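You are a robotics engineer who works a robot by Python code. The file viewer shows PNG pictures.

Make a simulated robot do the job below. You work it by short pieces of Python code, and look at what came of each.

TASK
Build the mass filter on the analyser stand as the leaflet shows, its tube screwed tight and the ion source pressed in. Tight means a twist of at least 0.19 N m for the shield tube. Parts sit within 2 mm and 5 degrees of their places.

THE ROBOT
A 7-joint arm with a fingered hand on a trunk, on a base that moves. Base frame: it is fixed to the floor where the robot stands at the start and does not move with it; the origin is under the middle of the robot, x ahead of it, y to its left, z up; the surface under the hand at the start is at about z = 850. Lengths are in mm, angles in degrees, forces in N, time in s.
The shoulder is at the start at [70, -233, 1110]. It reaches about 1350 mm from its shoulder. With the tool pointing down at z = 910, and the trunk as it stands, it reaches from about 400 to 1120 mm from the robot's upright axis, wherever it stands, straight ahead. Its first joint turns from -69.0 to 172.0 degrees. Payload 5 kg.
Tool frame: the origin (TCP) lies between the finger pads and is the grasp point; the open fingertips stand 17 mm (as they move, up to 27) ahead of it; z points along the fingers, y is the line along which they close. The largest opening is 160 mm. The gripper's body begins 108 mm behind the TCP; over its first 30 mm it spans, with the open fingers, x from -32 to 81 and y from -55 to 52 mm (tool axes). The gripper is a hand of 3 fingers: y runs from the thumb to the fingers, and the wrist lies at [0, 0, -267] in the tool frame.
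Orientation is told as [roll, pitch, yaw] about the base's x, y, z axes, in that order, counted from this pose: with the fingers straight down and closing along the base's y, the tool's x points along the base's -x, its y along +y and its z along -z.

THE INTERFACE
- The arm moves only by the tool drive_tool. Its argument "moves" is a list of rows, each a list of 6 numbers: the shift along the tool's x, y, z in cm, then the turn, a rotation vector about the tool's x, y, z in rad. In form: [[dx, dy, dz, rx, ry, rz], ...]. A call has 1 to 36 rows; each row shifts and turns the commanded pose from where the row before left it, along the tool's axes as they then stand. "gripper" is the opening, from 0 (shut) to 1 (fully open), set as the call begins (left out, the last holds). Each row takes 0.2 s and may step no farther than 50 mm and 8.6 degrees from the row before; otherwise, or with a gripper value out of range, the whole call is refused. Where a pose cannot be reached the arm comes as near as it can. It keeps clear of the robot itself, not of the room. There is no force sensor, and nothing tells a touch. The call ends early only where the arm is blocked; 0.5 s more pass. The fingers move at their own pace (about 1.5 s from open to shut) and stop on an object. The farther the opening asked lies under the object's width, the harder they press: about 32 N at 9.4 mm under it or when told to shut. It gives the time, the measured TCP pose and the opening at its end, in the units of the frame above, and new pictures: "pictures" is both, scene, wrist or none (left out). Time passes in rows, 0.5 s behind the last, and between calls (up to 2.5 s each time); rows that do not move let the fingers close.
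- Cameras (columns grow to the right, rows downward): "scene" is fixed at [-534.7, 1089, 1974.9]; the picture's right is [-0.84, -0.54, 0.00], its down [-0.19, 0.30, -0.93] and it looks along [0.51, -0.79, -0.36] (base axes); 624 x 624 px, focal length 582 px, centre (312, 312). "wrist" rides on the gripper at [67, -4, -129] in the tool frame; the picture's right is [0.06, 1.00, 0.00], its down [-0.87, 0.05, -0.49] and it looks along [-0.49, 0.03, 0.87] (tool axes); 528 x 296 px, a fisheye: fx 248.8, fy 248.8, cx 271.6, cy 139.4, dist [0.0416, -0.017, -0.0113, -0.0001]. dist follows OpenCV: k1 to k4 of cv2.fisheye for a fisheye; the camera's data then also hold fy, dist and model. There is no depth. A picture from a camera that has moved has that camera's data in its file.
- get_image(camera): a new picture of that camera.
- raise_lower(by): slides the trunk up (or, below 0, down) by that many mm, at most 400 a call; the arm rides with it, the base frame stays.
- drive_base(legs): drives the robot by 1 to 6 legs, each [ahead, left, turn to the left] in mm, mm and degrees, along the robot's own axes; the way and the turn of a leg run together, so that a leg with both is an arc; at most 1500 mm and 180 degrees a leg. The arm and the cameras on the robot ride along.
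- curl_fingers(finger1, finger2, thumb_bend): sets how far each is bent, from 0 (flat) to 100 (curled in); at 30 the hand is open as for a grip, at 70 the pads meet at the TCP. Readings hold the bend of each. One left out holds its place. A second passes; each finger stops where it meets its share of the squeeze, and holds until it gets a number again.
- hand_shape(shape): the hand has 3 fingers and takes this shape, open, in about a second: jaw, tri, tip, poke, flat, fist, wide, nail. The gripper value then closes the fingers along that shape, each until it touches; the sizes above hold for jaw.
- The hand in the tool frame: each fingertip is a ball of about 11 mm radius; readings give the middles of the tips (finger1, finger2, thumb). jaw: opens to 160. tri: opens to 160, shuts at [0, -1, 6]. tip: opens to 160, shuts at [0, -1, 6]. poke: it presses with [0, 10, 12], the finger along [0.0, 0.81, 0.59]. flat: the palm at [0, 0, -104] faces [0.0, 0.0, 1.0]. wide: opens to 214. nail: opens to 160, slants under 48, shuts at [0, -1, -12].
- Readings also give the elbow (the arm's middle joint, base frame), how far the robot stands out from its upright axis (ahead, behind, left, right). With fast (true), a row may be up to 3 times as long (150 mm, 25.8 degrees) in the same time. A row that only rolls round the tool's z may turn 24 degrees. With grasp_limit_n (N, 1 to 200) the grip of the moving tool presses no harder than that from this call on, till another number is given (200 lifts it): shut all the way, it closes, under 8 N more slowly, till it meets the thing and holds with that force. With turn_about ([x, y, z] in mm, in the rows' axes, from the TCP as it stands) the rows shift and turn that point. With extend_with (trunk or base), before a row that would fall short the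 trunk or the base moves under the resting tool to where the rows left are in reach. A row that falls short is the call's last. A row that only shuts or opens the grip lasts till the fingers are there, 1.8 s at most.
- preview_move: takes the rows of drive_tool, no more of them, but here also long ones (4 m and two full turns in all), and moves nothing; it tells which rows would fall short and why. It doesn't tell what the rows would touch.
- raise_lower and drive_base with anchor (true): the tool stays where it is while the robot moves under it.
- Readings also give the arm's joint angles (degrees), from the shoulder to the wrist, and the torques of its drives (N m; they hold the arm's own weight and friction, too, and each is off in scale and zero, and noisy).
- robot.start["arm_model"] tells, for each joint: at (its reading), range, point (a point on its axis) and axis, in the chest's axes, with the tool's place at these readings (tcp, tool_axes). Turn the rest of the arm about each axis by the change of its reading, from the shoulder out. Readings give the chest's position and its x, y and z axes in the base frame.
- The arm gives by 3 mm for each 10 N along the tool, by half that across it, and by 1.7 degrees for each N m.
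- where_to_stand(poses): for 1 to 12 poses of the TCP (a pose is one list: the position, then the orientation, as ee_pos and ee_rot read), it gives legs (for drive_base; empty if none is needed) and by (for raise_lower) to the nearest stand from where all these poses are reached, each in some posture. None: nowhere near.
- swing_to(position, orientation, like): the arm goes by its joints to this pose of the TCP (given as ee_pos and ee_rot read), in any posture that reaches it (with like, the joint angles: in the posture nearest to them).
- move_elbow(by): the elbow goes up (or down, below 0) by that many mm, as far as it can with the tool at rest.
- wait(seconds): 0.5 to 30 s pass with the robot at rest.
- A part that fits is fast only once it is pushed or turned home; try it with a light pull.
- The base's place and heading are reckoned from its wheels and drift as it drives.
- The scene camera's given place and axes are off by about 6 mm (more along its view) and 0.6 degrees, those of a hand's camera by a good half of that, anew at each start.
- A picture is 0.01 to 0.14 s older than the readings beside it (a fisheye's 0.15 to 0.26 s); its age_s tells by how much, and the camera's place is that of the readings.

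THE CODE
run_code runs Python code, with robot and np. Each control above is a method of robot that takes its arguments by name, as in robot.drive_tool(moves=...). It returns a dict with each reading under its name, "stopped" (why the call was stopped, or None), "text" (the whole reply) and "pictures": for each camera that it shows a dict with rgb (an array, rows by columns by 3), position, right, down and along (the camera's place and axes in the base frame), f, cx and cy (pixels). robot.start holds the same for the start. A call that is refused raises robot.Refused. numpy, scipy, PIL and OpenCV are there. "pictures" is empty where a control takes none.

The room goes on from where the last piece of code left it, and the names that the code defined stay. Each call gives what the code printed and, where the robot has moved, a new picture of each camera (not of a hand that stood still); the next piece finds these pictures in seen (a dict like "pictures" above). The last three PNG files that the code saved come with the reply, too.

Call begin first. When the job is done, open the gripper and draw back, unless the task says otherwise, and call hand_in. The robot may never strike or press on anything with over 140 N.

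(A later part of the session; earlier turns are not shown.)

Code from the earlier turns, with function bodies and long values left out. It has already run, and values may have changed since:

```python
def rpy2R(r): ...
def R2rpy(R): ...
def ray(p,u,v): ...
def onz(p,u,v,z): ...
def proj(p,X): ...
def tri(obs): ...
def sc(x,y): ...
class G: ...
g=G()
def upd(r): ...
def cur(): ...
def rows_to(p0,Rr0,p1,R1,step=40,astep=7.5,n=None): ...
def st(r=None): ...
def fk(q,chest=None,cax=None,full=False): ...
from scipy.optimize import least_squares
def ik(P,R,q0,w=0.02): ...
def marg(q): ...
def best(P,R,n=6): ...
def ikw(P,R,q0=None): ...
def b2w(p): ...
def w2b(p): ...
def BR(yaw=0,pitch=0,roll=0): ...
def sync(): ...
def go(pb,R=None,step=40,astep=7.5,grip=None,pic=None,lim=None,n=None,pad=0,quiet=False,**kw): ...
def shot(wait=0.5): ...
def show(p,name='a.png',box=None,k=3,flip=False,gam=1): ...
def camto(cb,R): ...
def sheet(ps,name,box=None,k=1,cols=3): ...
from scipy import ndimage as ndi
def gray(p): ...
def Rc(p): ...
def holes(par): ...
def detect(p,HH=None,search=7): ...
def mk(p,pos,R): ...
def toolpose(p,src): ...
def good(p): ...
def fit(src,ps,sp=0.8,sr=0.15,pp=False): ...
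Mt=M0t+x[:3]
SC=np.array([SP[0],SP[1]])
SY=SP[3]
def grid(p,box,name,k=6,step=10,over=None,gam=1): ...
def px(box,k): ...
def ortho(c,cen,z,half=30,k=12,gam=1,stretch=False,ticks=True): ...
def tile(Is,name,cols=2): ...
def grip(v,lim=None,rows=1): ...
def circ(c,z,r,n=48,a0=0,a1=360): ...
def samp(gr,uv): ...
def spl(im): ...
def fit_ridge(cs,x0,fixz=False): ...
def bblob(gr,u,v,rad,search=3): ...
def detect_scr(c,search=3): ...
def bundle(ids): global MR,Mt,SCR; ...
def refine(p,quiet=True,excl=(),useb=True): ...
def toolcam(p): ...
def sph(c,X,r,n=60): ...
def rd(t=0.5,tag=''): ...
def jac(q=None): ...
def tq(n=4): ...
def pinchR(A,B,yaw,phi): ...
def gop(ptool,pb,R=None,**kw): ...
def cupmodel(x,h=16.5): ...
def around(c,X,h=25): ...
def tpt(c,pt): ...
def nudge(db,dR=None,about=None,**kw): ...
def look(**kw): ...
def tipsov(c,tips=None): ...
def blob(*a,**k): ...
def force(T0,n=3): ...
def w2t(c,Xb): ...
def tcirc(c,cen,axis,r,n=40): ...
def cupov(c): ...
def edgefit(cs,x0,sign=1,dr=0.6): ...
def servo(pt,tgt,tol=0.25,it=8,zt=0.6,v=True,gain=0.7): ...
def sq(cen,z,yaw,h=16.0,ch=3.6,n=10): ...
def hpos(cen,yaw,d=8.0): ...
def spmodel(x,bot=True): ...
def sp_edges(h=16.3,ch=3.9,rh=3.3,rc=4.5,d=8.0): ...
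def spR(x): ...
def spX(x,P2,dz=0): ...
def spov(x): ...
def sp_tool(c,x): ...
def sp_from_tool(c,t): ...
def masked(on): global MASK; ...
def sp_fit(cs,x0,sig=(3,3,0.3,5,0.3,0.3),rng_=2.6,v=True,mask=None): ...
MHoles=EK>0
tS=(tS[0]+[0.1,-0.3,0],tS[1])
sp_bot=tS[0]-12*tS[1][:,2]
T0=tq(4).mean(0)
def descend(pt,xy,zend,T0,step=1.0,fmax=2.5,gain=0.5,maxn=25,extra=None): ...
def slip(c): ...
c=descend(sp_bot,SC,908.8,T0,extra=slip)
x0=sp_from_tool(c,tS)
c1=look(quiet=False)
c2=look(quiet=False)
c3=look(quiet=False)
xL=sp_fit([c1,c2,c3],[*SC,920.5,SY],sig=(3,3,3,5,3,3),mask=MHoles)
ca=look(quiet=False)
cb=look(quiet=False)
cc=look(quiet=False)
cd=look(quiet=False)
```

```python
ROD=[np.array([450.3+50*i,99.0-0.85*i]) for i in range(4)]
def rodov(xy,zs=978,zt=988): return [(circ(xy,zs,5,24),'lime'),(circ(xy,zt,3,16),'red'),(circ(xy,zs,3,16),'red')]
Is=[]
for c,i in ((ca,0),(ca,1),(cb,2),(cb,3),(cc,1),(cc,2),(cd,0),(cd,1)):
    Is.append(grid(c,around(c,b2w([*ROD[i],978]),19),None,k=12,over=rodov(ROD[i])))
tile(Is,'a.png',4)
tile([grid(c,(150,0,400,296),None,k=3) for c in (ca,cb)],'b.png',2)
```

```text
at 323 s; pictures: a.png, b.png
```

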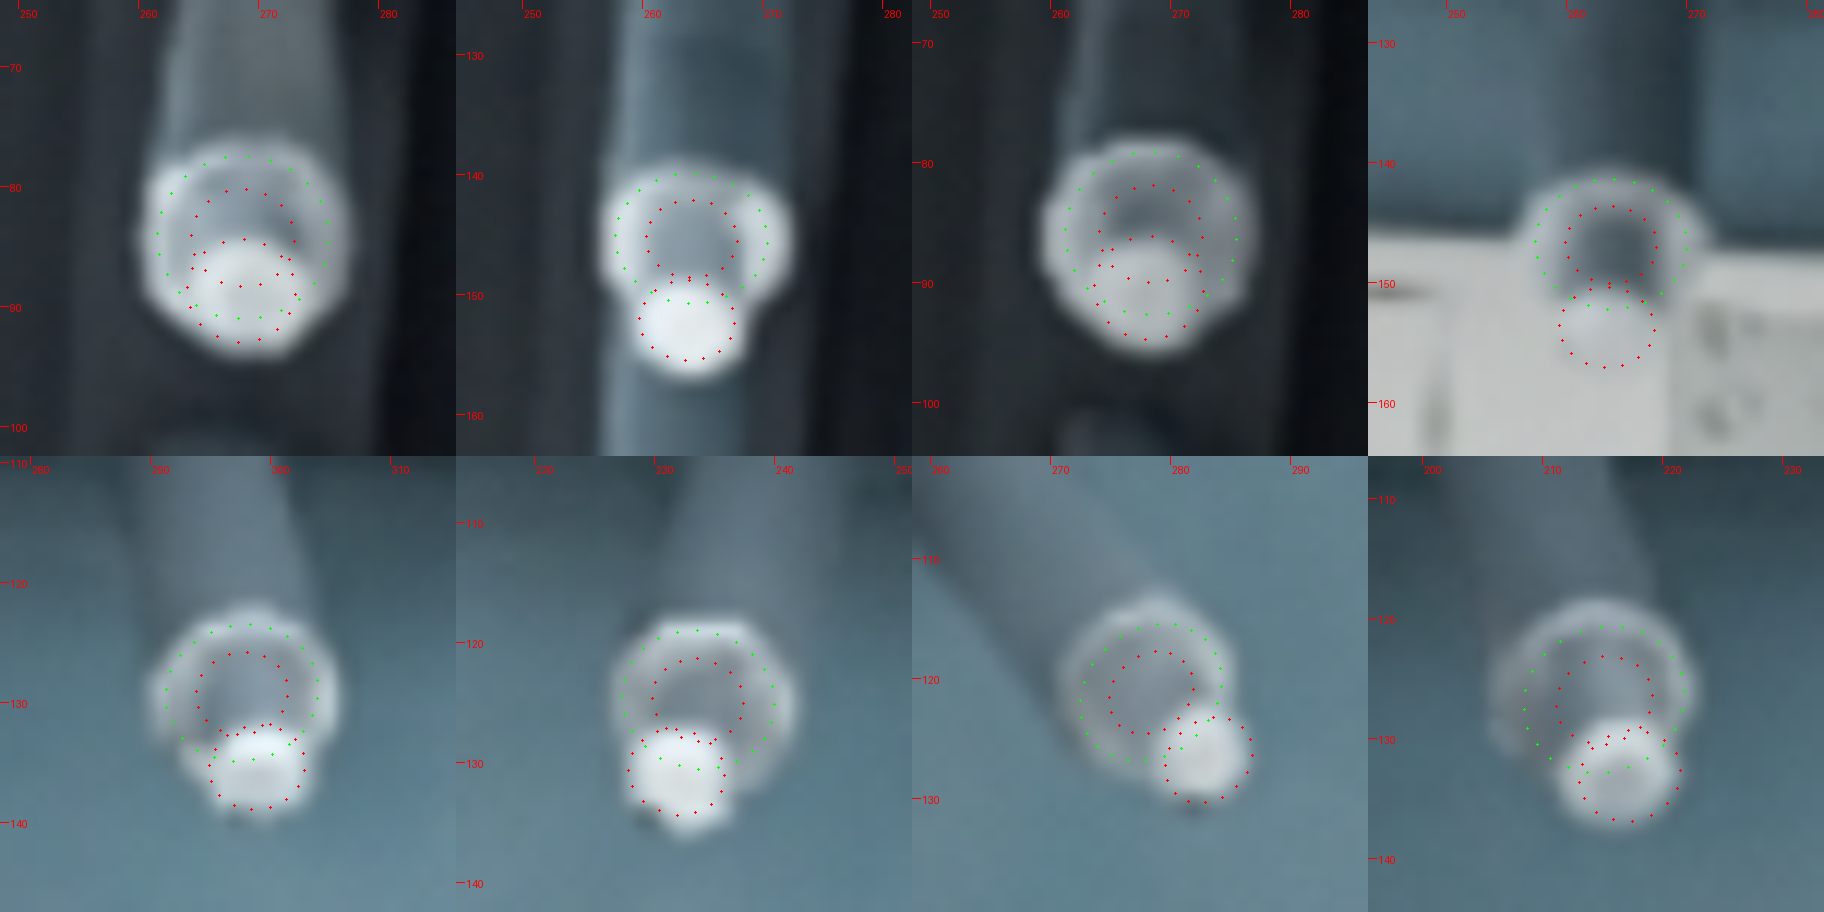

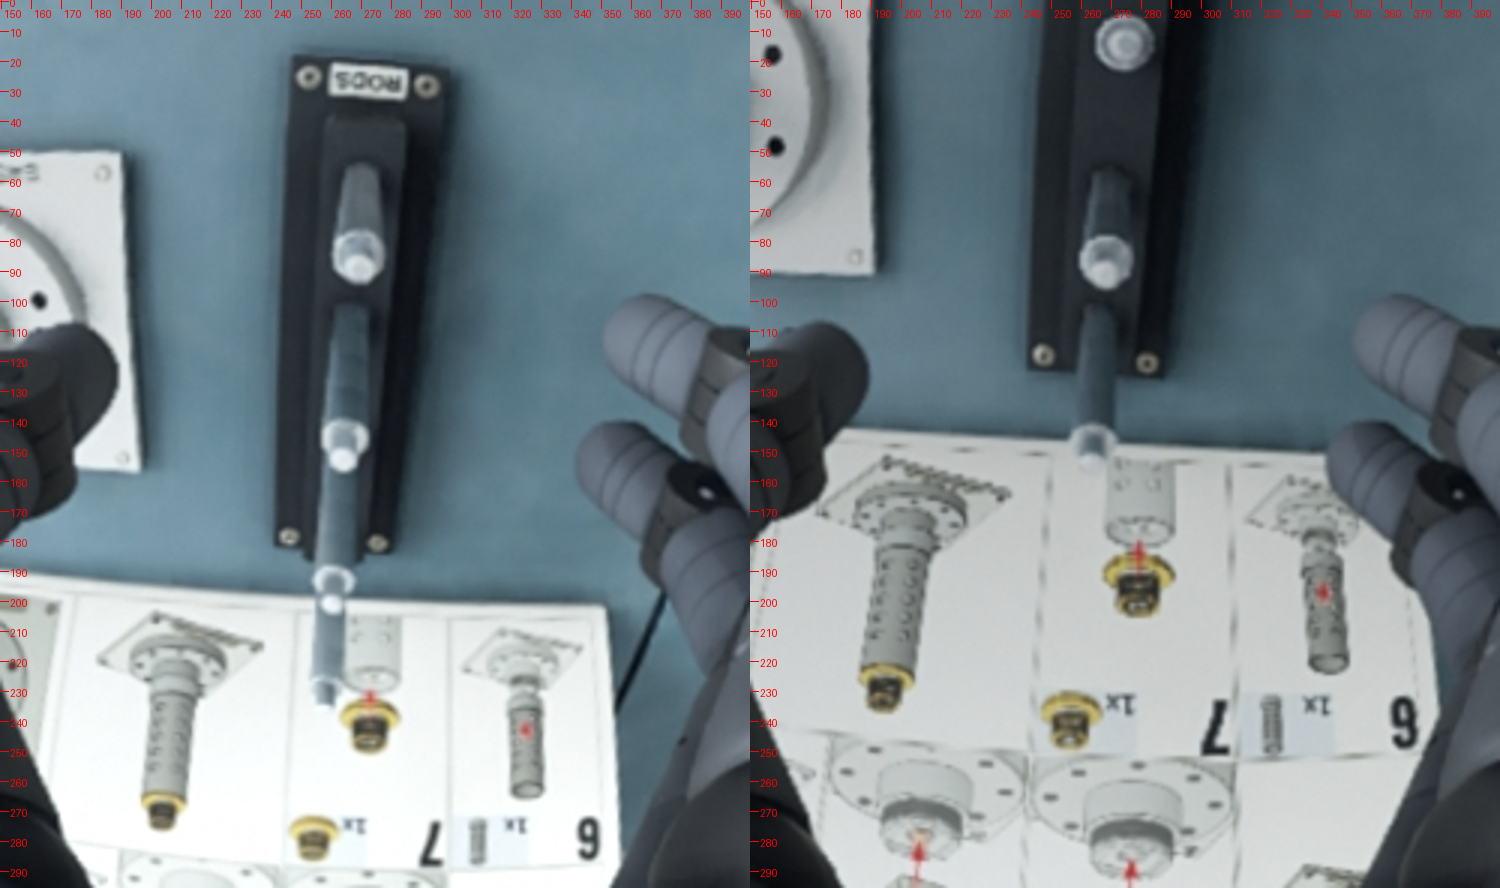

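```python
def rodov(xy,zs=978,zt=988): return [(circ(xy,zs,6,24),'lime'),(circ(xy,zt,3,16),'red'),(circ(xy,zs,3,16),'red')]
TH=np.array([0,-14.2,4.4]);F1=np.array([15.1,12.2,6.0]);PR=TH+0.52*(F1-TH);print(PR)
go([460,85,1045],BR(60))
Rr=pinchR(TH,F1,15,15)
gop(PR,[*ROD[0],1030],Rr)
grip(20/160,lim=10);rd(1)
r=upd(robot.curl_fingers(finger2=50));rd(0.5)
c=servo(PR,[*ROD[0],1005],tol=0.6,zt=1,it=2)
c=servo(PR,[*ROD[0],985],tol=0.5,zt=1,it=3)
grid(c,(200,0,350,170),'a.png',k=7,over=rodov(ROD[0])+tipsov(c))
```

```text
[ 7.85 -0.47  5.23]
t 324.1 at [ 459.73   85.8  1044.2 ] err [-0.27  0.8  -0.8 ] rot [-0.1  -0.17 -0.4 ] w 101.4 marg 17.0
t 325.8 at [ 456.27  100.98 1036.1 ] err [-0.58  0.77 -0.59] rot [ 0.31  0.19 -0.3 ] w 101.4 marg 18.0
grip 0.125 w 18.2 tips [[14.6, 20.1, 7.3], [-15.4, 19.4, 6.8], [0.4, -21.6, 4.7]] bend [65.0, 65.0, 65.0] None
 w 19.1 tips [[15.7, 20.2, 6.6], [-15.9, 20.1, 6.0], [0.4, -21.6, 4.7]] bend [65.0, 65.0, 65.0]
 w 30.2 tips [[15.7, 20.2, 6.6], [-14.7, 44.0, 7.1], [0.4, -21.6, 4.7]] bend [65.0, 54.0, 65.0]
  err [  0.72  -0.67 -25.93] [0, 1, 2, 3, 4, 5]
  err [ 0.47 -0.11 -0.13] [0, 1, 2, 3, 4, 5]
  err [  0.41  -0.07 -20.11] [0, 1, 2, 3, 4, 5]
  err [-0.2   0.36  0.83] [0, 1, 2, 3, 4, 5]
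at 336 s; pictures: scene, wrist, a.png
```

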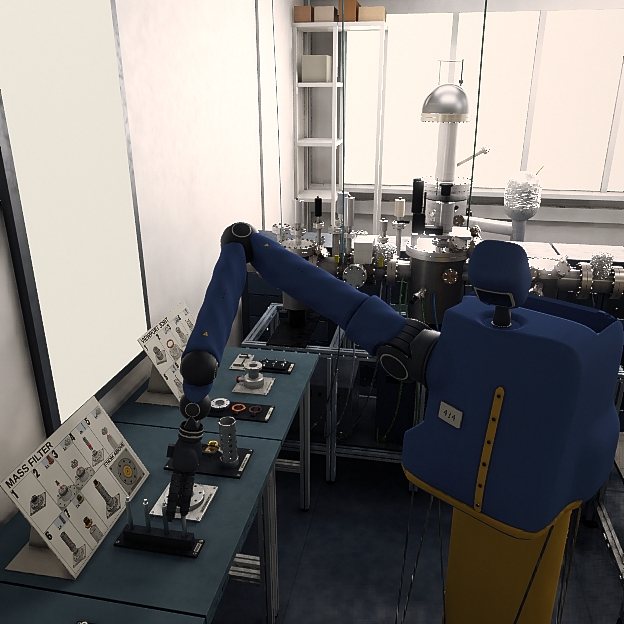

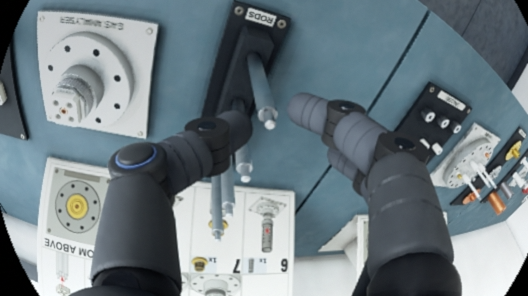

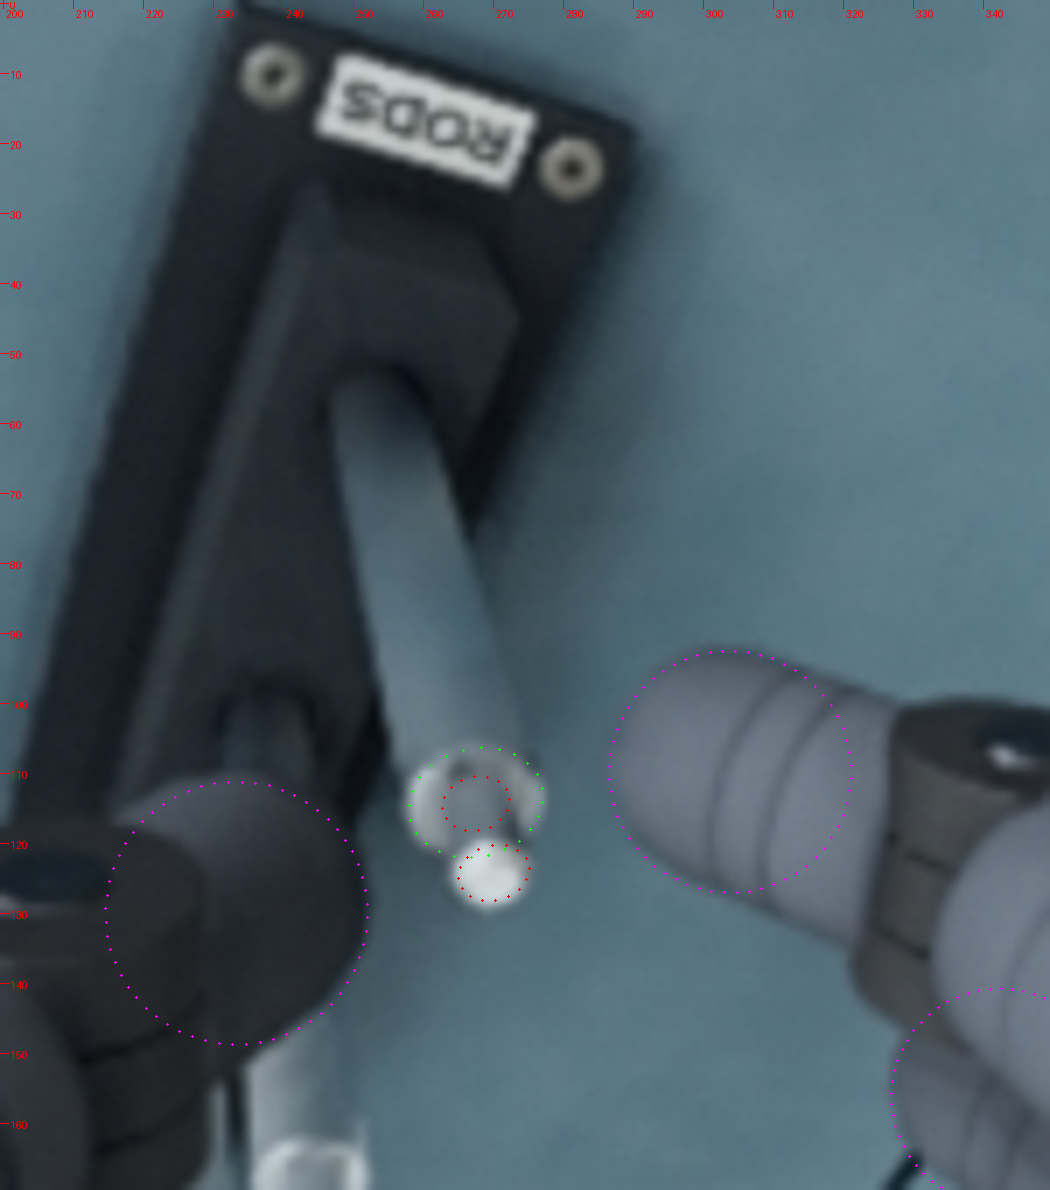

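```python
c=servo(PR,[*ROD[0],971],tol=0.35,zt=0.6,it=5);cpre=c
r=upd(robot.curl_fingers(finger1=80,thumb_bend=80));print(r['fingertips'],r['bend']);rd(1)
c=look(quiet=False);cg=c
tile([grid(cc,(220,30,330,160),None,k=8,over=rodov(ROD[0])+tipsov(cc,cc['tips'])) for cc in (cpre,c)],'a.png',2)
```

```text
err [ -0.2    0.26 -13.24] [0, 1, 2, 3, 4, 5]
  err [ 0.27 -0.36  0.37] [0, 1, 2, 3, 4, 5]
  err [ 0.25 -0.37  0.38] [0, 1, 2, 3, 4, 5]
  err [-0.27 -0.45 -0.28] [0, 1, 2, 3, 4, 5]
  err [-0.23 -0.44 -0.22] [0, 1, 2, 3, 4, 5]
[[14.6, 14.7, 3.7], [-15.2, 50.3, 5.9], [1.1, -10.3, 0.9]] [68.0, 50.0, 68.0]
 w 14.5 tips [[14.6, 14.7, 3.7], [-15.2, 50.3, 5.9], [1.1, -10.3, 0.9]] bend [68.0, 50.0, 68.0]
shot 147 holes [0, 1, 2, 3, 4, 5] scr [0, 5] rms 0.109 tool [456.54 100.45 977.41] vs cmd [-1.43  1.56 -0.34] rot vs cmd [ 0.18  0.06 -0.13]
at 342 s; pictures: scene, wrist, a.png
```

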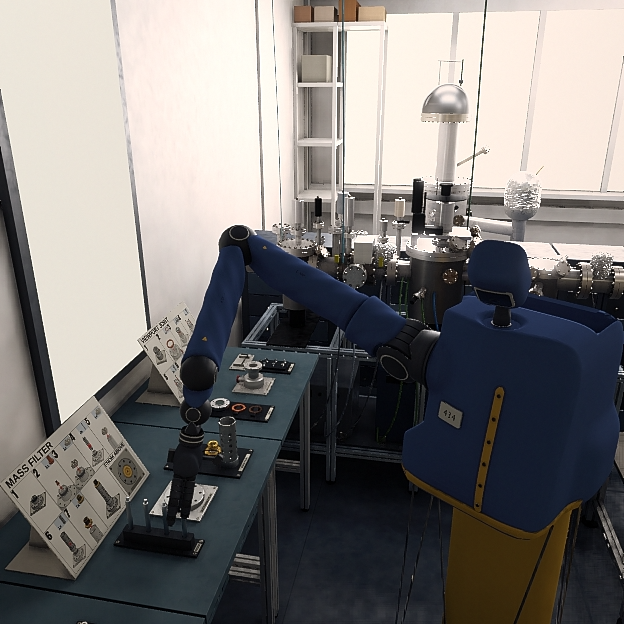

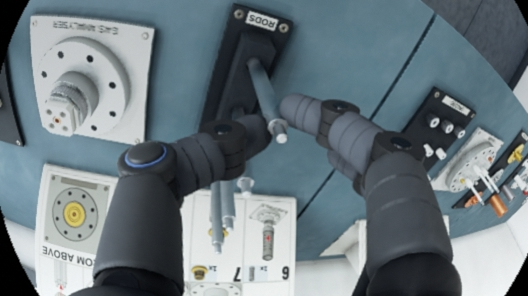

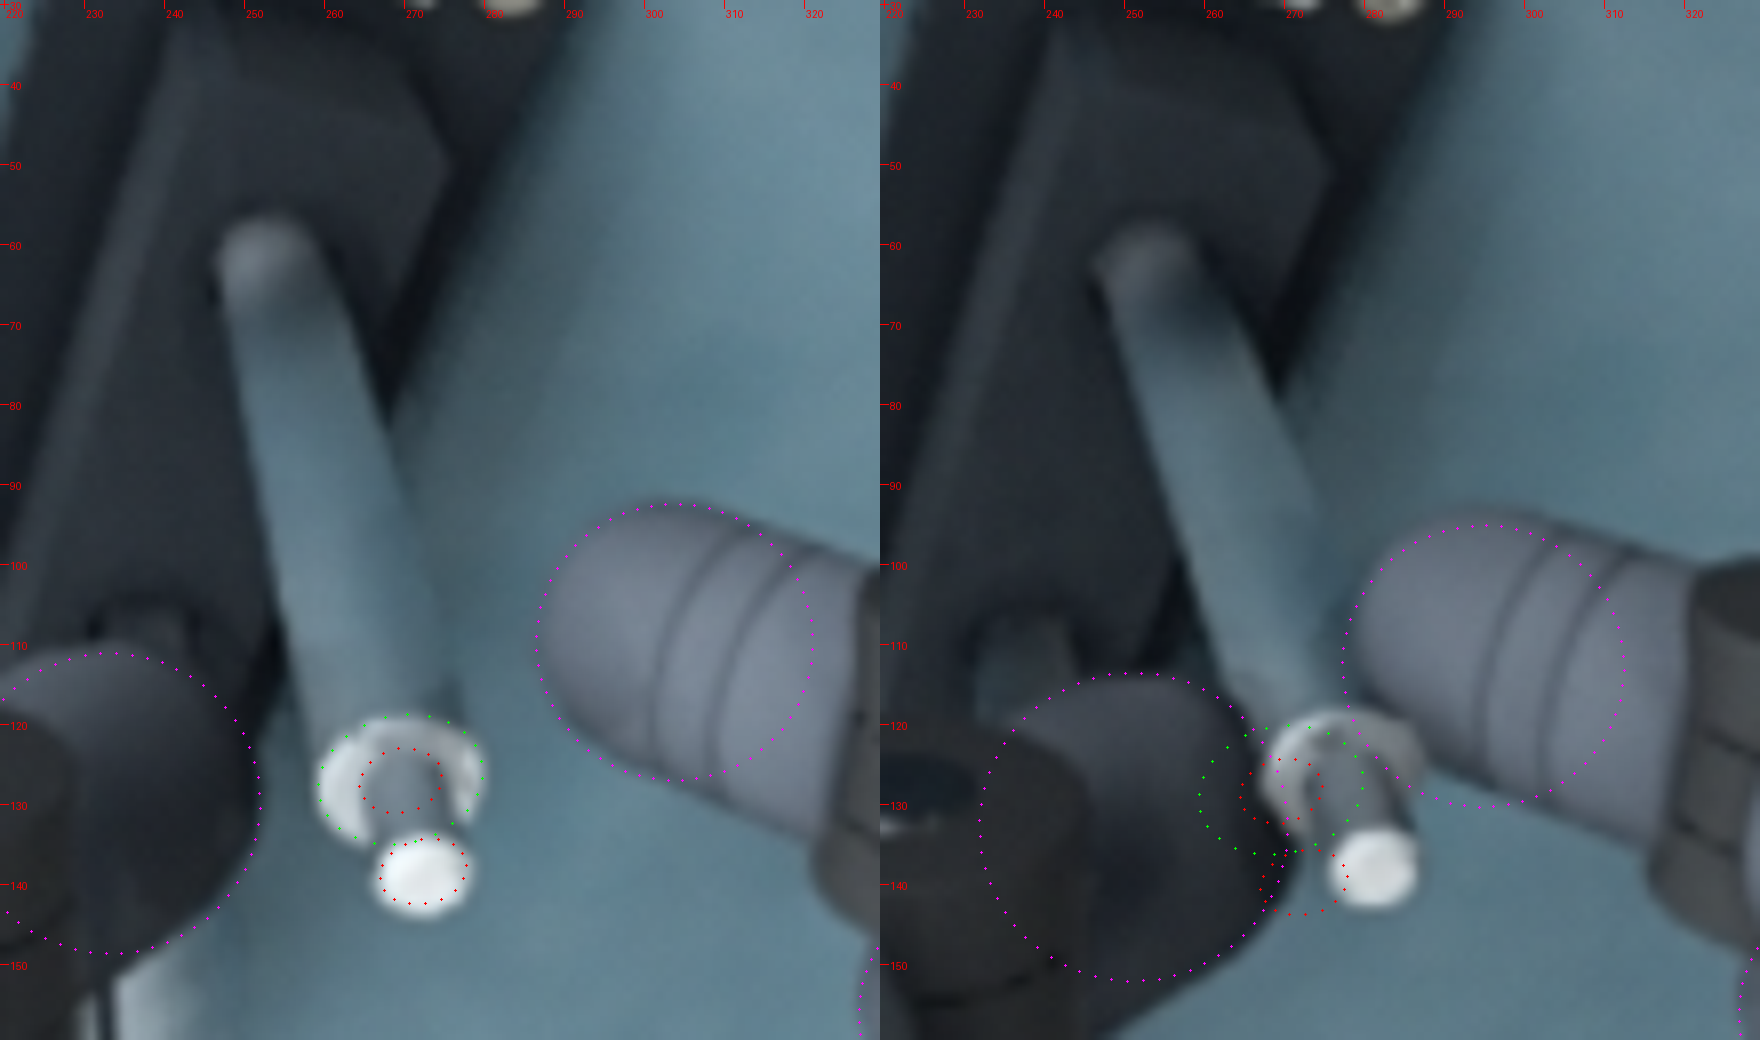

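```python
def pintop_px(c,u,v,rad=8):
    gr=gray(c);ui,vi=int(round(u)),int(round(v))
    for it in range(3):
        sub=gr[vi-rad:vi+rad+1,ui-rad:ui+rad+1];yy,xx=np.mgrid[-rad:rad+1,-rad:rad+1]
        core=np.percentile(sub[np.hypot(xx,yy)<3.5],70);bg=np.percentile(sub[(np.hypot(xx,yy)>6.5)&(np.hypot(xx,yy)<8)],50)
        t=(sub-bg)/(core-bg);w=np.clip((t-.3)/.4,0,1)*(np.hypot(xx,yy)<7)
        cu,cv=ui+(w*xx).sum()/w.sum(),vi+(w*yy).sum()/w.sum();ui,vi=int(round(cu)),int(round(cv))
    return cu,cv
print('before',w2b(onz(cpre,*pintop_px(cpre,272,139),988)))
uv=pintop_px(c,281,138);X=w2b(onz(c,*uv,988));print(uv,X)
e=(ROD[0]-X[:2])*113/130;nudge([e[0],e[1],0],step=1.5)
c=look(quiet=False);uv=pintop_px(c,*uv);X=w2b(onz(c,*uv,988));print(uv,X,g.last['fingertips']);cg=c
T0=tq(4).mean(0)
nudge([0,0,6],step=2);print(force(T0));c=look();print(pintop_px(c,*uv),g.last['fingertips'])
tile([grid(cc,(220,30,330,160),None,k=8,over=rodov(ROD[0])+tipsov(cc,cc['tips'])) for cc in (cg,c)],'a.png',2)
```

```text
before [450.62  99.02 988.  ]
(np.float64(281.192595955902), np.float64(138.07976122481685)) [448.06 103.32 988.  ]
shot 148 holes [0, 1, 2, 3, 4, 5] scr [0, 5] rms 0.149 tool [458.86  96.22 977.4 ] vs cmd [-1.06  1.08 -0.35] rot vs cmd [ 0.25  0.07 -0.11]
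(np.float64(279.9249533683777), np.float64(138.24735350403333)) [450.64  98.42 988.  ] [[14.6, 14.7, 3.7], [-15.2, 50.3, 5.9], [1.1, -10.3, 0.9]]
[-0.05  0.8  -0.87]
(np.float64(279.95627067360704), np.float64(138.1616492730583)) [[14.6, 14.7, 3.7], [-15.2, 50.3, 5.9], [1.1, -10.3, 0.9]]
at 349 s; pictures: scene, wrist, a.png
```

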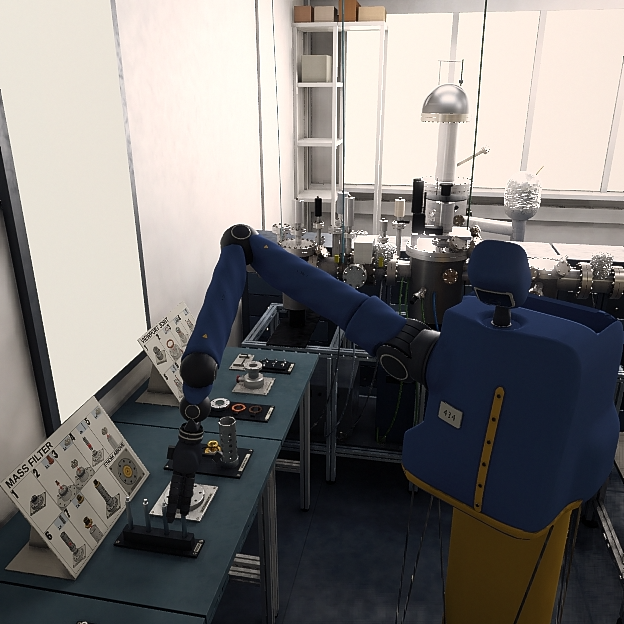

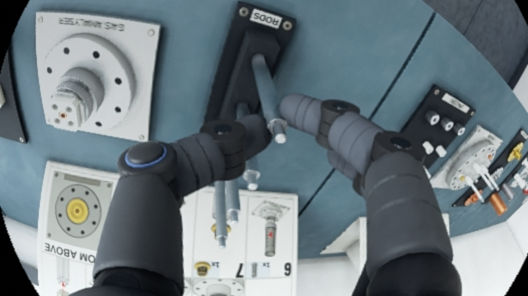

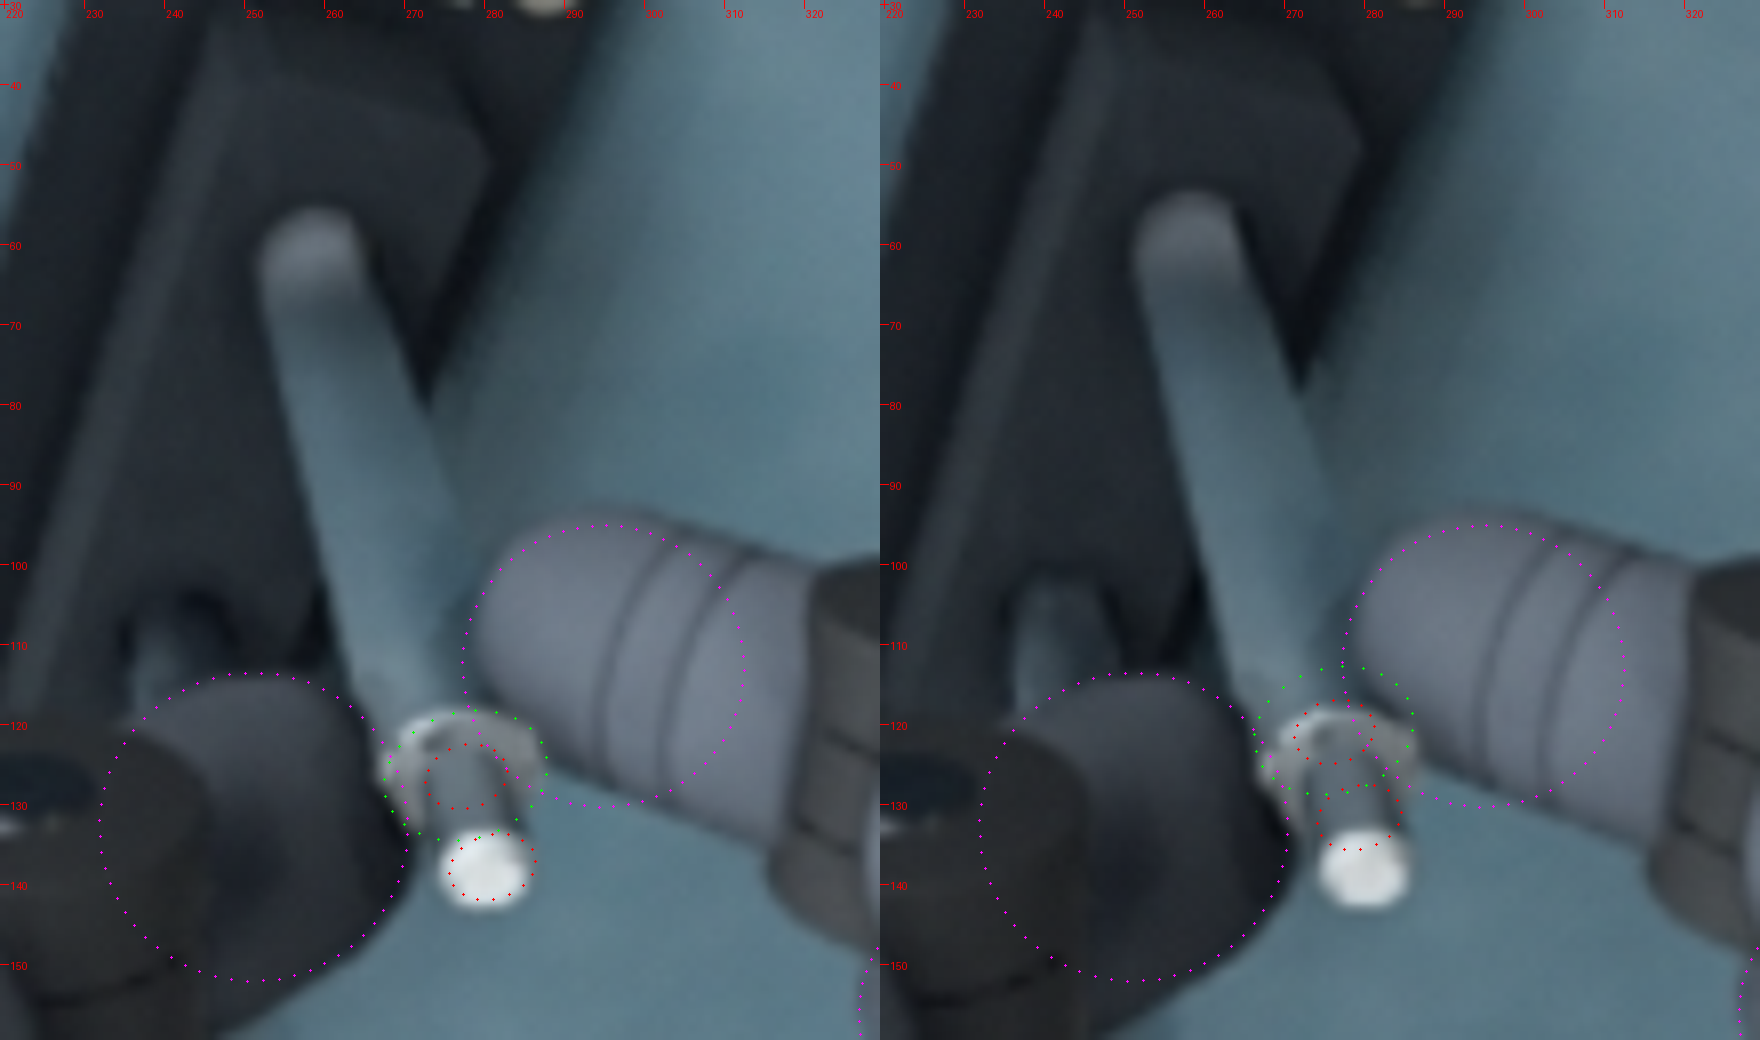

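```python
rod_top=w2t(cg,w2b(onz(cg,*pintop_px(cg,280,138),988)));rod_ax=cg['TR'].T@b2w([0,0,-1.]);print(rod_top,rod_ax,[tpt(cg,t) for t in cg['tips']])
nudge([0,0,45],step=3);c1=look(quiet=False);print(pintop_px(c1,280,138))
nudge([0,-45,20],step=5);c2=look(quiet=False);print(pintop_px(c2,280,138))
def rodtool(c,top,ax,L=130):
    return [(tcirc(c,top,ax,3,16),'red'),(tcirc(c,top+10*ax,ax,6,24),'lime'),(tcirc(c,top+(L-10)*ax,ax,6,24),'lime'),(tcirc(c,top+L*ax,ax,3,14),'red')]
tile([grid(cc,(225,20,305,150),None,k=10,over=rodtool(cc,rod_top,rod_ax)) for cc in (c1,c2)],'a.png',2)
```

```text
[  5.17   6.22 -10.92] [ 0.2  -0.18  0.96] [array([441.47, 107.42, 973.52]), array([460.26, 148.71, 983.65]), array([460.79,  86.43, 974.49])]
shot 150 holes [0, 1, 2, 3, 4, 5] scr [0, 5] rms 0.082 tool [ 459.39   95.61 1029.1 ] vs cmd [-0.52  0.47  0.36] rot vs cmd [-0.25  0.07 -0.11]
(np.float64(282.51319253446377), np.float64(136.99378012162197))
shot 151 holes [1, 2, 3, 4, 5, 6] scr [0, 1, 4, 5] rms 0.14 tool [ 458.68   51.18 1048.64] vs cmd [-1.24  1.04 -0.11] rot vs cmd [-0.24  0.06 -0.15]
(np.float64(282.84373308530746), np.float64(136.86485709406426))
at 356 s; pictures: scene, wrist, a.png
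```

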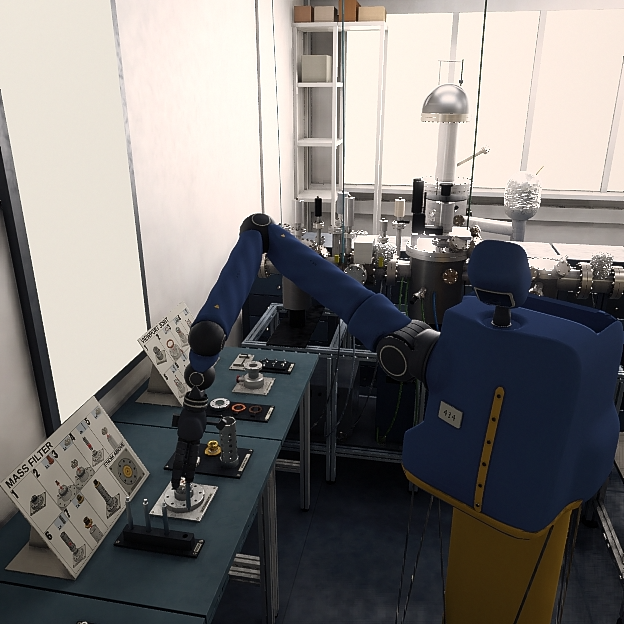

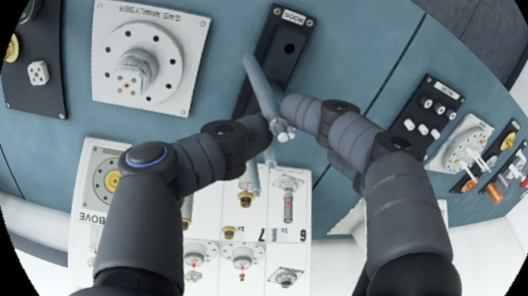

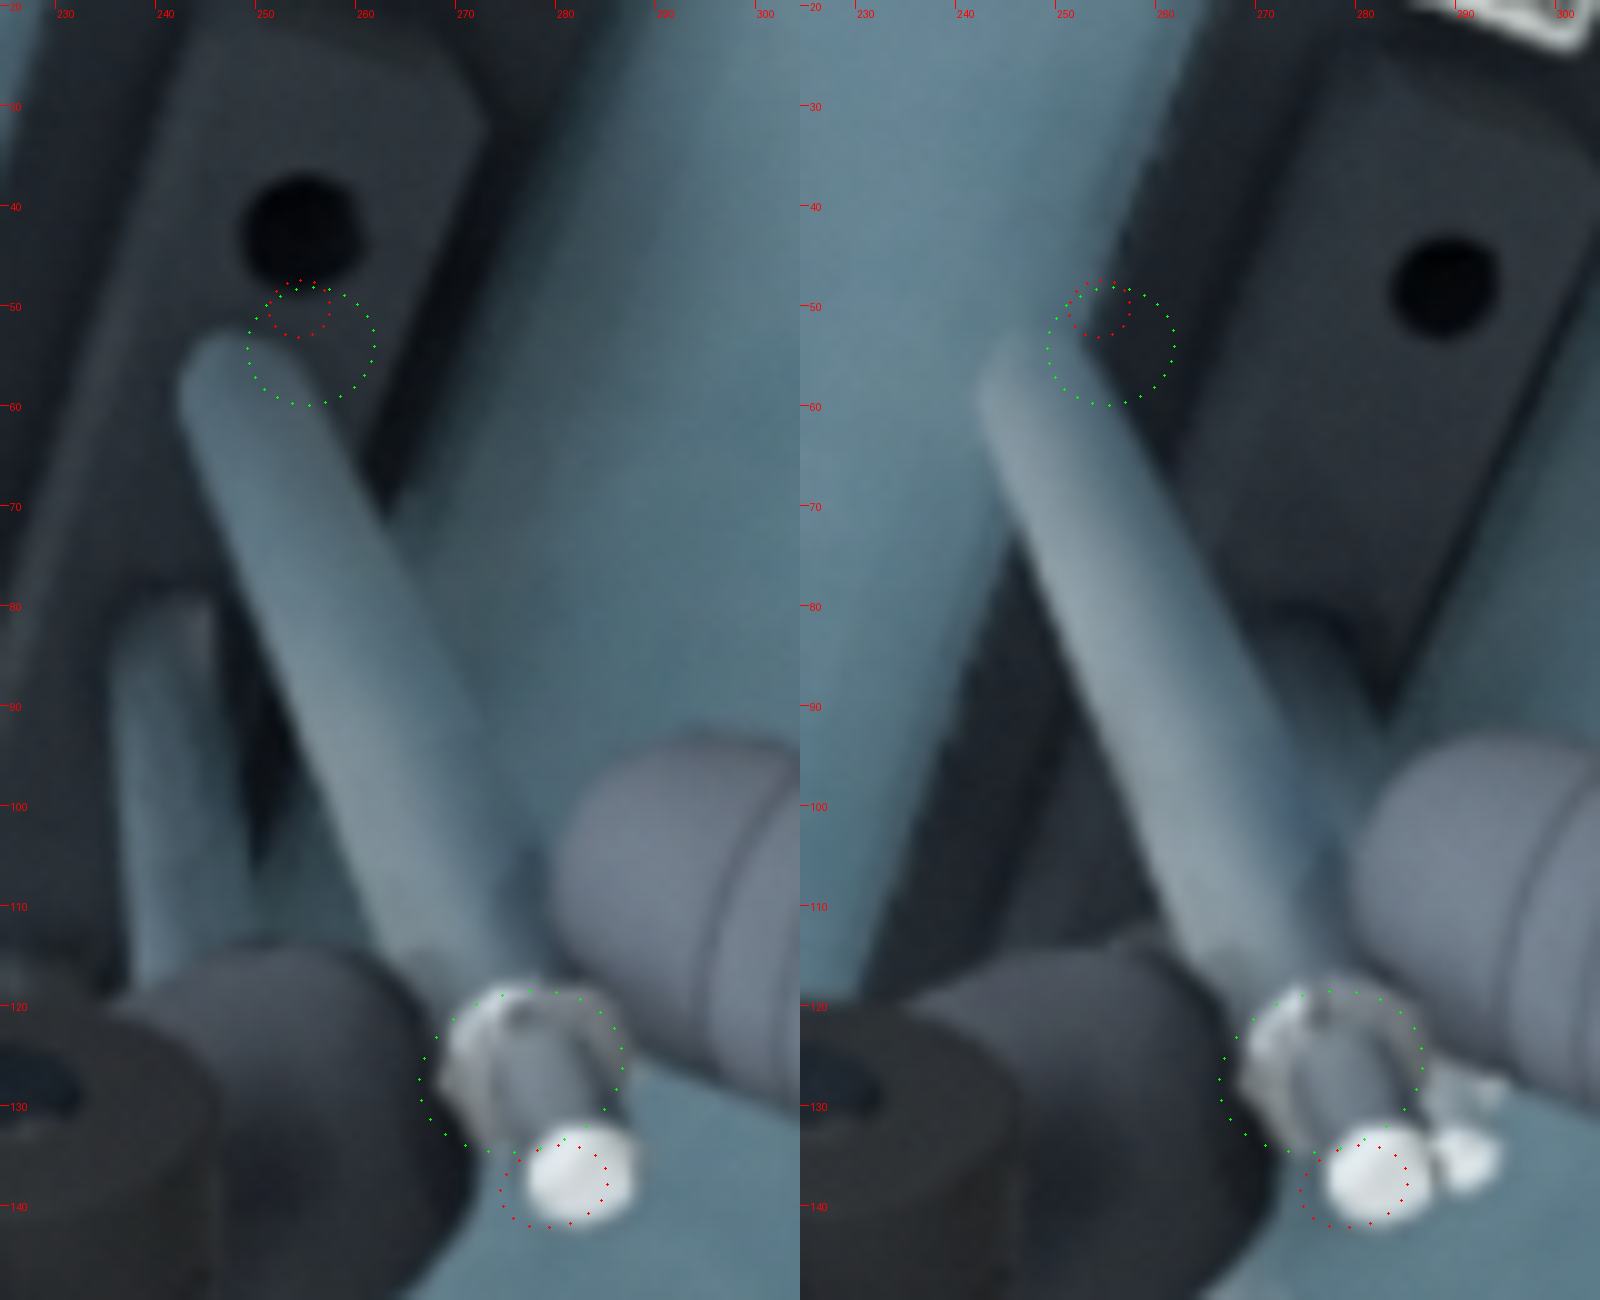

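```python
g.L=130.
def rod_geom(y,st_):
    # y: tilt1,tilt2 (deg), slide along axis, shift along tool y, shift along tool x
    a0=st_['ax'];e1=np.cross(a0,[0,1,0]);e1/=np.linalg.norm(e1);e2=np.cross(a0,e1)
    a=a0+e1*np.radians(y[0])+e2*np.radians(y[1]);a/=np.linalg.norm(a)
    piv=st_['top']+a0*st_['d']+np.array([y[4],y[3],0])
    return piv-a*(st_['d']-y[2]),a
def rod_sil(top,a,r=6.,lo=35):
    # silhouette points and outward directions in the tool frame
    P=[];N=[];K=[]
    v=Mt-top;v=v-a*(v@a);D=np.linalg.norm(v);v/=D;w=np.cross(a,v);ca_=r/D;sa=np.sqrt(1-ca_**2)
    for sgn in (1,-1):
        nrm=ca_*v+sgn*sa*w
        for s_ in np.linspace(lo,g.L-12,28): P.append(top+a*s_+r*nrm);N.append(nrm);K.append(0 if sgn>0 else 1)
    for t in np.radians(np.linspace(-80,80,17)):
        nrm=np.cos(t)*v+np.sin(t)*w;P.append(top+a*(g.L-10)+r*nrm);N.append(nrm);K.append(2)
    return np.array(P),np.array(N),np.array(K)
def rod_fit(cs,st_,y0=None,rng_=3.0,v=True,slip=0.4,ends=True,lo=35):
    y=np.zeros(6) if y0 is None else np.r_[y0,0][:6].astype(float)
    tcs=[toolcam(c) for c in cs];Gs=[[spl(c['rgb'][...,k]) for k in range(3)] for c in cs]
    for R_ in (rng_,2.0,1.5):
        top,a=rod_geom(y,st_);P,N,K=rod_sil(top,a,lo=lo);obs=[]
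        for c,tc,G3 in zip(cs,tcs,Gs):
            uv=proj(tc,P);tg=np.where((K==2)[:,None],np.cross(a,N),a);t=proj(tc,P+0.1*tg)-uv;t/=np.linalg.norm(t,axis=1)[:,None];nn=t[:,::-1]*[1,-1]
            nn*=np.sign(((proj(tc,P+0.1*N)-uv)*nn).sum(1))[:,None]
            ss=np.linspace(-R_,R_,25)
            pr=np.array([[np.mean([samp(G_,uv+nn*s_+t*o_) for o_ in (-.7,0,.7)],0) for s_ in ss] for G_ in G3]).mean(0).T
            gr=np.abs(pr[:,4:]-pr[:,:-4])/(4*(ss[1]-ss[0]));ss=ss[2:-2];j=gr.argmax(1);ar=np.arange(len(j));jj=np.clip(j,1,19)
            A,B,Cc=gr[ar,jj-1],gr[ar,jj],gr[ar,jj+1];sub=np.clip(0.5*(A-Cc)/np.minimum(A-2*B+Cc,-1e-6),-.5,.5)
            wt=np.clip((B-3)/10,0,1)*((j>0)&(j<20))*np.where(K==2,1.5 if ends else 0,0.7)
            pt=pintop_px(c,*proj(tc,top)[0])
            obs.append((uv+nn*(ss[jj]+sub*(ss[1]-ss[0]))[:,None],nn,wt,np.array(pt)))
        def f(y):
            top,a=rod_geom(y,st_);P,N,K=rod_sil(top,a,lo=lo);r=[]
            for tc,(U,nn,wt,pt) in zip(tcs,obs): r+=[wt*(((proj(tc,P)-U)*nn).sum(1)+y[5])/0.35,(proj(tc,top)[0]-pt)/0.15]
            return np.concatenate(r+[y[:2]/8,[y[2]/slip,y[3]/1.5,y[4]/0.3,y[5]/0.3]])
        o=least_squares(f,y,loss='soft_l1');y=o.x
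    top,a=rod_geom(y,st_)
    if v: print('rod y',y,'tip',top+a*g.L,'wts',[[round(float(ob[2][K==k].mean()),2) for k in range(3)] for ob in obs],'axis',w2b(cs[-1]['TR']@a))
    return y,top,a
RS=dict(top=rod_top,ax=rod_ax,d=14.)
best_=None
y,top,a=rod_fit([c1],RS,[2.0,-3.8,0,0,0],rng_=5);print(proj(toolcam(c1),top+a*120))
y,top,a=rod_fit([c1],RS,[-2.0,3.8,0,0,0],rng_=5);print(proj(toolcam(c1),top+a*120))
y,top,a=rod_fit([c1],RS,[2.0,3.8,0,0,0],rng_=5);print(proj(toolcam(c1),top+a*120))
```

```text
rod y [-0.82 -2.17  0.6   2.01  0.64  0.09] tip [ 33.63 -10.53 115.28] wts [[0.05, 0.18, 0.74]] axis [-0.02  0.02 -1.  ]
[[262.05  51.89]]
rod y [-2.11  5.74  0.61  0.25  0.61 -0.39] tip [ 35.46 -27.97 111.44] wts [[0.47, 0.6, 0.39]] axis [-0.01 -0.11 -0.99]
[[244.61  49.91]]
rod y [2.56 3.83 0.11 0.51 0.12 0.03] tip [ 25.82 -23.85 113.82] wts [[0.5, 0.7, 1.5]] axis [ 0.06 -0.06 -1.  ]
[[248.56  58.93]]
at 356 s; pictures: none, as the robot has not moved
```

```python
def rod_init(c,st_,yc=(0,0),span=6,step=0.3):
    tc=toolcam(c);gr=ndi.gaussian_filter(gray(c),0.6);gy,gx=np.gradient(gr);best=(-1,None)
    for t1 in np.arange(-span,span+.01,step):
        for t2 in np.arange(-span,span+.01,step):
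            y=[yc[0]+t1,yc[1]+t2,0,0,0];top,a=rod_geom(y,st_);P,N,K=rod_sil(top,a,lo=60);uv=proj(tc,P);nn=proj(tc,P+0.1*N)-uv;nn/=np.linalg.norm(nn,axis=1)[:,None]
            gg=np.abs(ndi.map_coordinates(gx,uv.T[::-1],order=1)*nn[:,0]+ndi.map_coordinates(gy,uv.T[::-1],order=1)*nn[:,1])
            s_=np.minimum(gg,15);sc_=s_[K<2].mean()+0.7*s_[K==2].mean()
            if sc_>best[0]: best=(sc_,y)
    return best[1]
def upright(c,a,about,want=(0,0,-1.),**kw):
    aw=w2b(c['TR']@a);want=np.array(want,float);want/=np.linalg.norm(want);ax=np.cross(aw,want)
    rv=np.degrees(ax/max(np.linalg.norm(ax),1e-9)*np.arcsin(np.linalg.norm(ax)));nudge([0,0,0],rv,about,astep=1.5,**kw);return rv
print(rod_init(c1,RS),rod_init(c2,RS))
y,top,a=rod_fit([c1,c2],RS,y)
print(upright(c2,a,top+14*a))
tip=top+a*g.L
gop(tip,[SC[0]-30,SC[1]+40,945],step=8)
c=look(quiet=False);y,top,a=rod_fit([c],RS,y);tip=top+a*g.L;I1=grid(c,(215,20,305,150),None,k=9,over=rodtool(c,top,a))
TP_=SC+[-34,0]
gop(tip,[*TP_,935],step=8);gop(tip,[*TP_,890],step=6)
c=look(quiet=False);y,top,a=rod_fit([c],RS,y);tip=top+a*g.L;print(tpt(c,tip))
tile([I1,grid(c,(215,20,305,150),None,k=9,over=rodtool(c,top,a))],'a.png',2)
```

```text
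[np.float64(2.399999999999995), np.float64(3.5999999999999943), 0, 0, 0] [np.float64(2.399999999999995), np.float64(3.5999999999999943), 0, 0, 0]
rod y [2.61 3.88 0.1  0.61 0.16 0.07] tip [ 25.74 -23.84 113.8 ] wts [[0.5, 0.7, 1.5], [0.63, 0.7, 0.87]] axis [ 0.06 -0.06 -1.  ]
[3.47 3.59 0.  ]
t 360.0 at [ 501.84  -36.74 1062.4 ] err [ 0.48 -0.78 -1.33] rot [-0.15  0.02  0.07] w 14.3 marg 20.0
shot 152 holes [0, 1, 2, 3, 4, 5, 6, 7] scr [0, 1, 4, 5] rms 0.111 tool [ 501.04  -35.88 1063.32] vs cmd [-0.32  0.08 -0.41] rot vs cmd [-0.24  0.08 -0.06]
rod y [ 2.81  4.5   0.08  0.52  0.09 -0.08] tip [ 25.23 -25.14 113.55] wts [[0.33, 0.5, 0.89]] axis [ 0.01 -0.01 -1.  ]
t 362.0 at [ 496.06  -73.96 1053.2 ] err [-0.48  0.84 -0.53] rot [-0.13 -0.08 -0.03] w 14.3 marg 19.0
t 364.6 at [ 497.85  -74.6  1008.6 ] err [ 1.31  0.2  -0.13] rot [-0.25 -0.    0.05] w 14.3 marg 20.0
shot 153 holes [2, 3, 4, 5, 6, 7] scr [0, 1, 4, 5, 6] rms 0.168 tool [ 496.55  -74.29 1008.02] vs cmd [ 0.01  0.51 -0.7 ] rot vs cmd [-0.25  0.05 -0.08]
rod y [ 2.84  4.61  0.15  0.71  0.18 -0.16] tip [ 25.26 -25.18 113.57] wts [[0.48, 0.6, 1.16]] axis [ 0.01 -0.01 -1.  ]
[488.67 -72.61 889.26]
at 365 s; pictures: scene, wrist, a.png
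```

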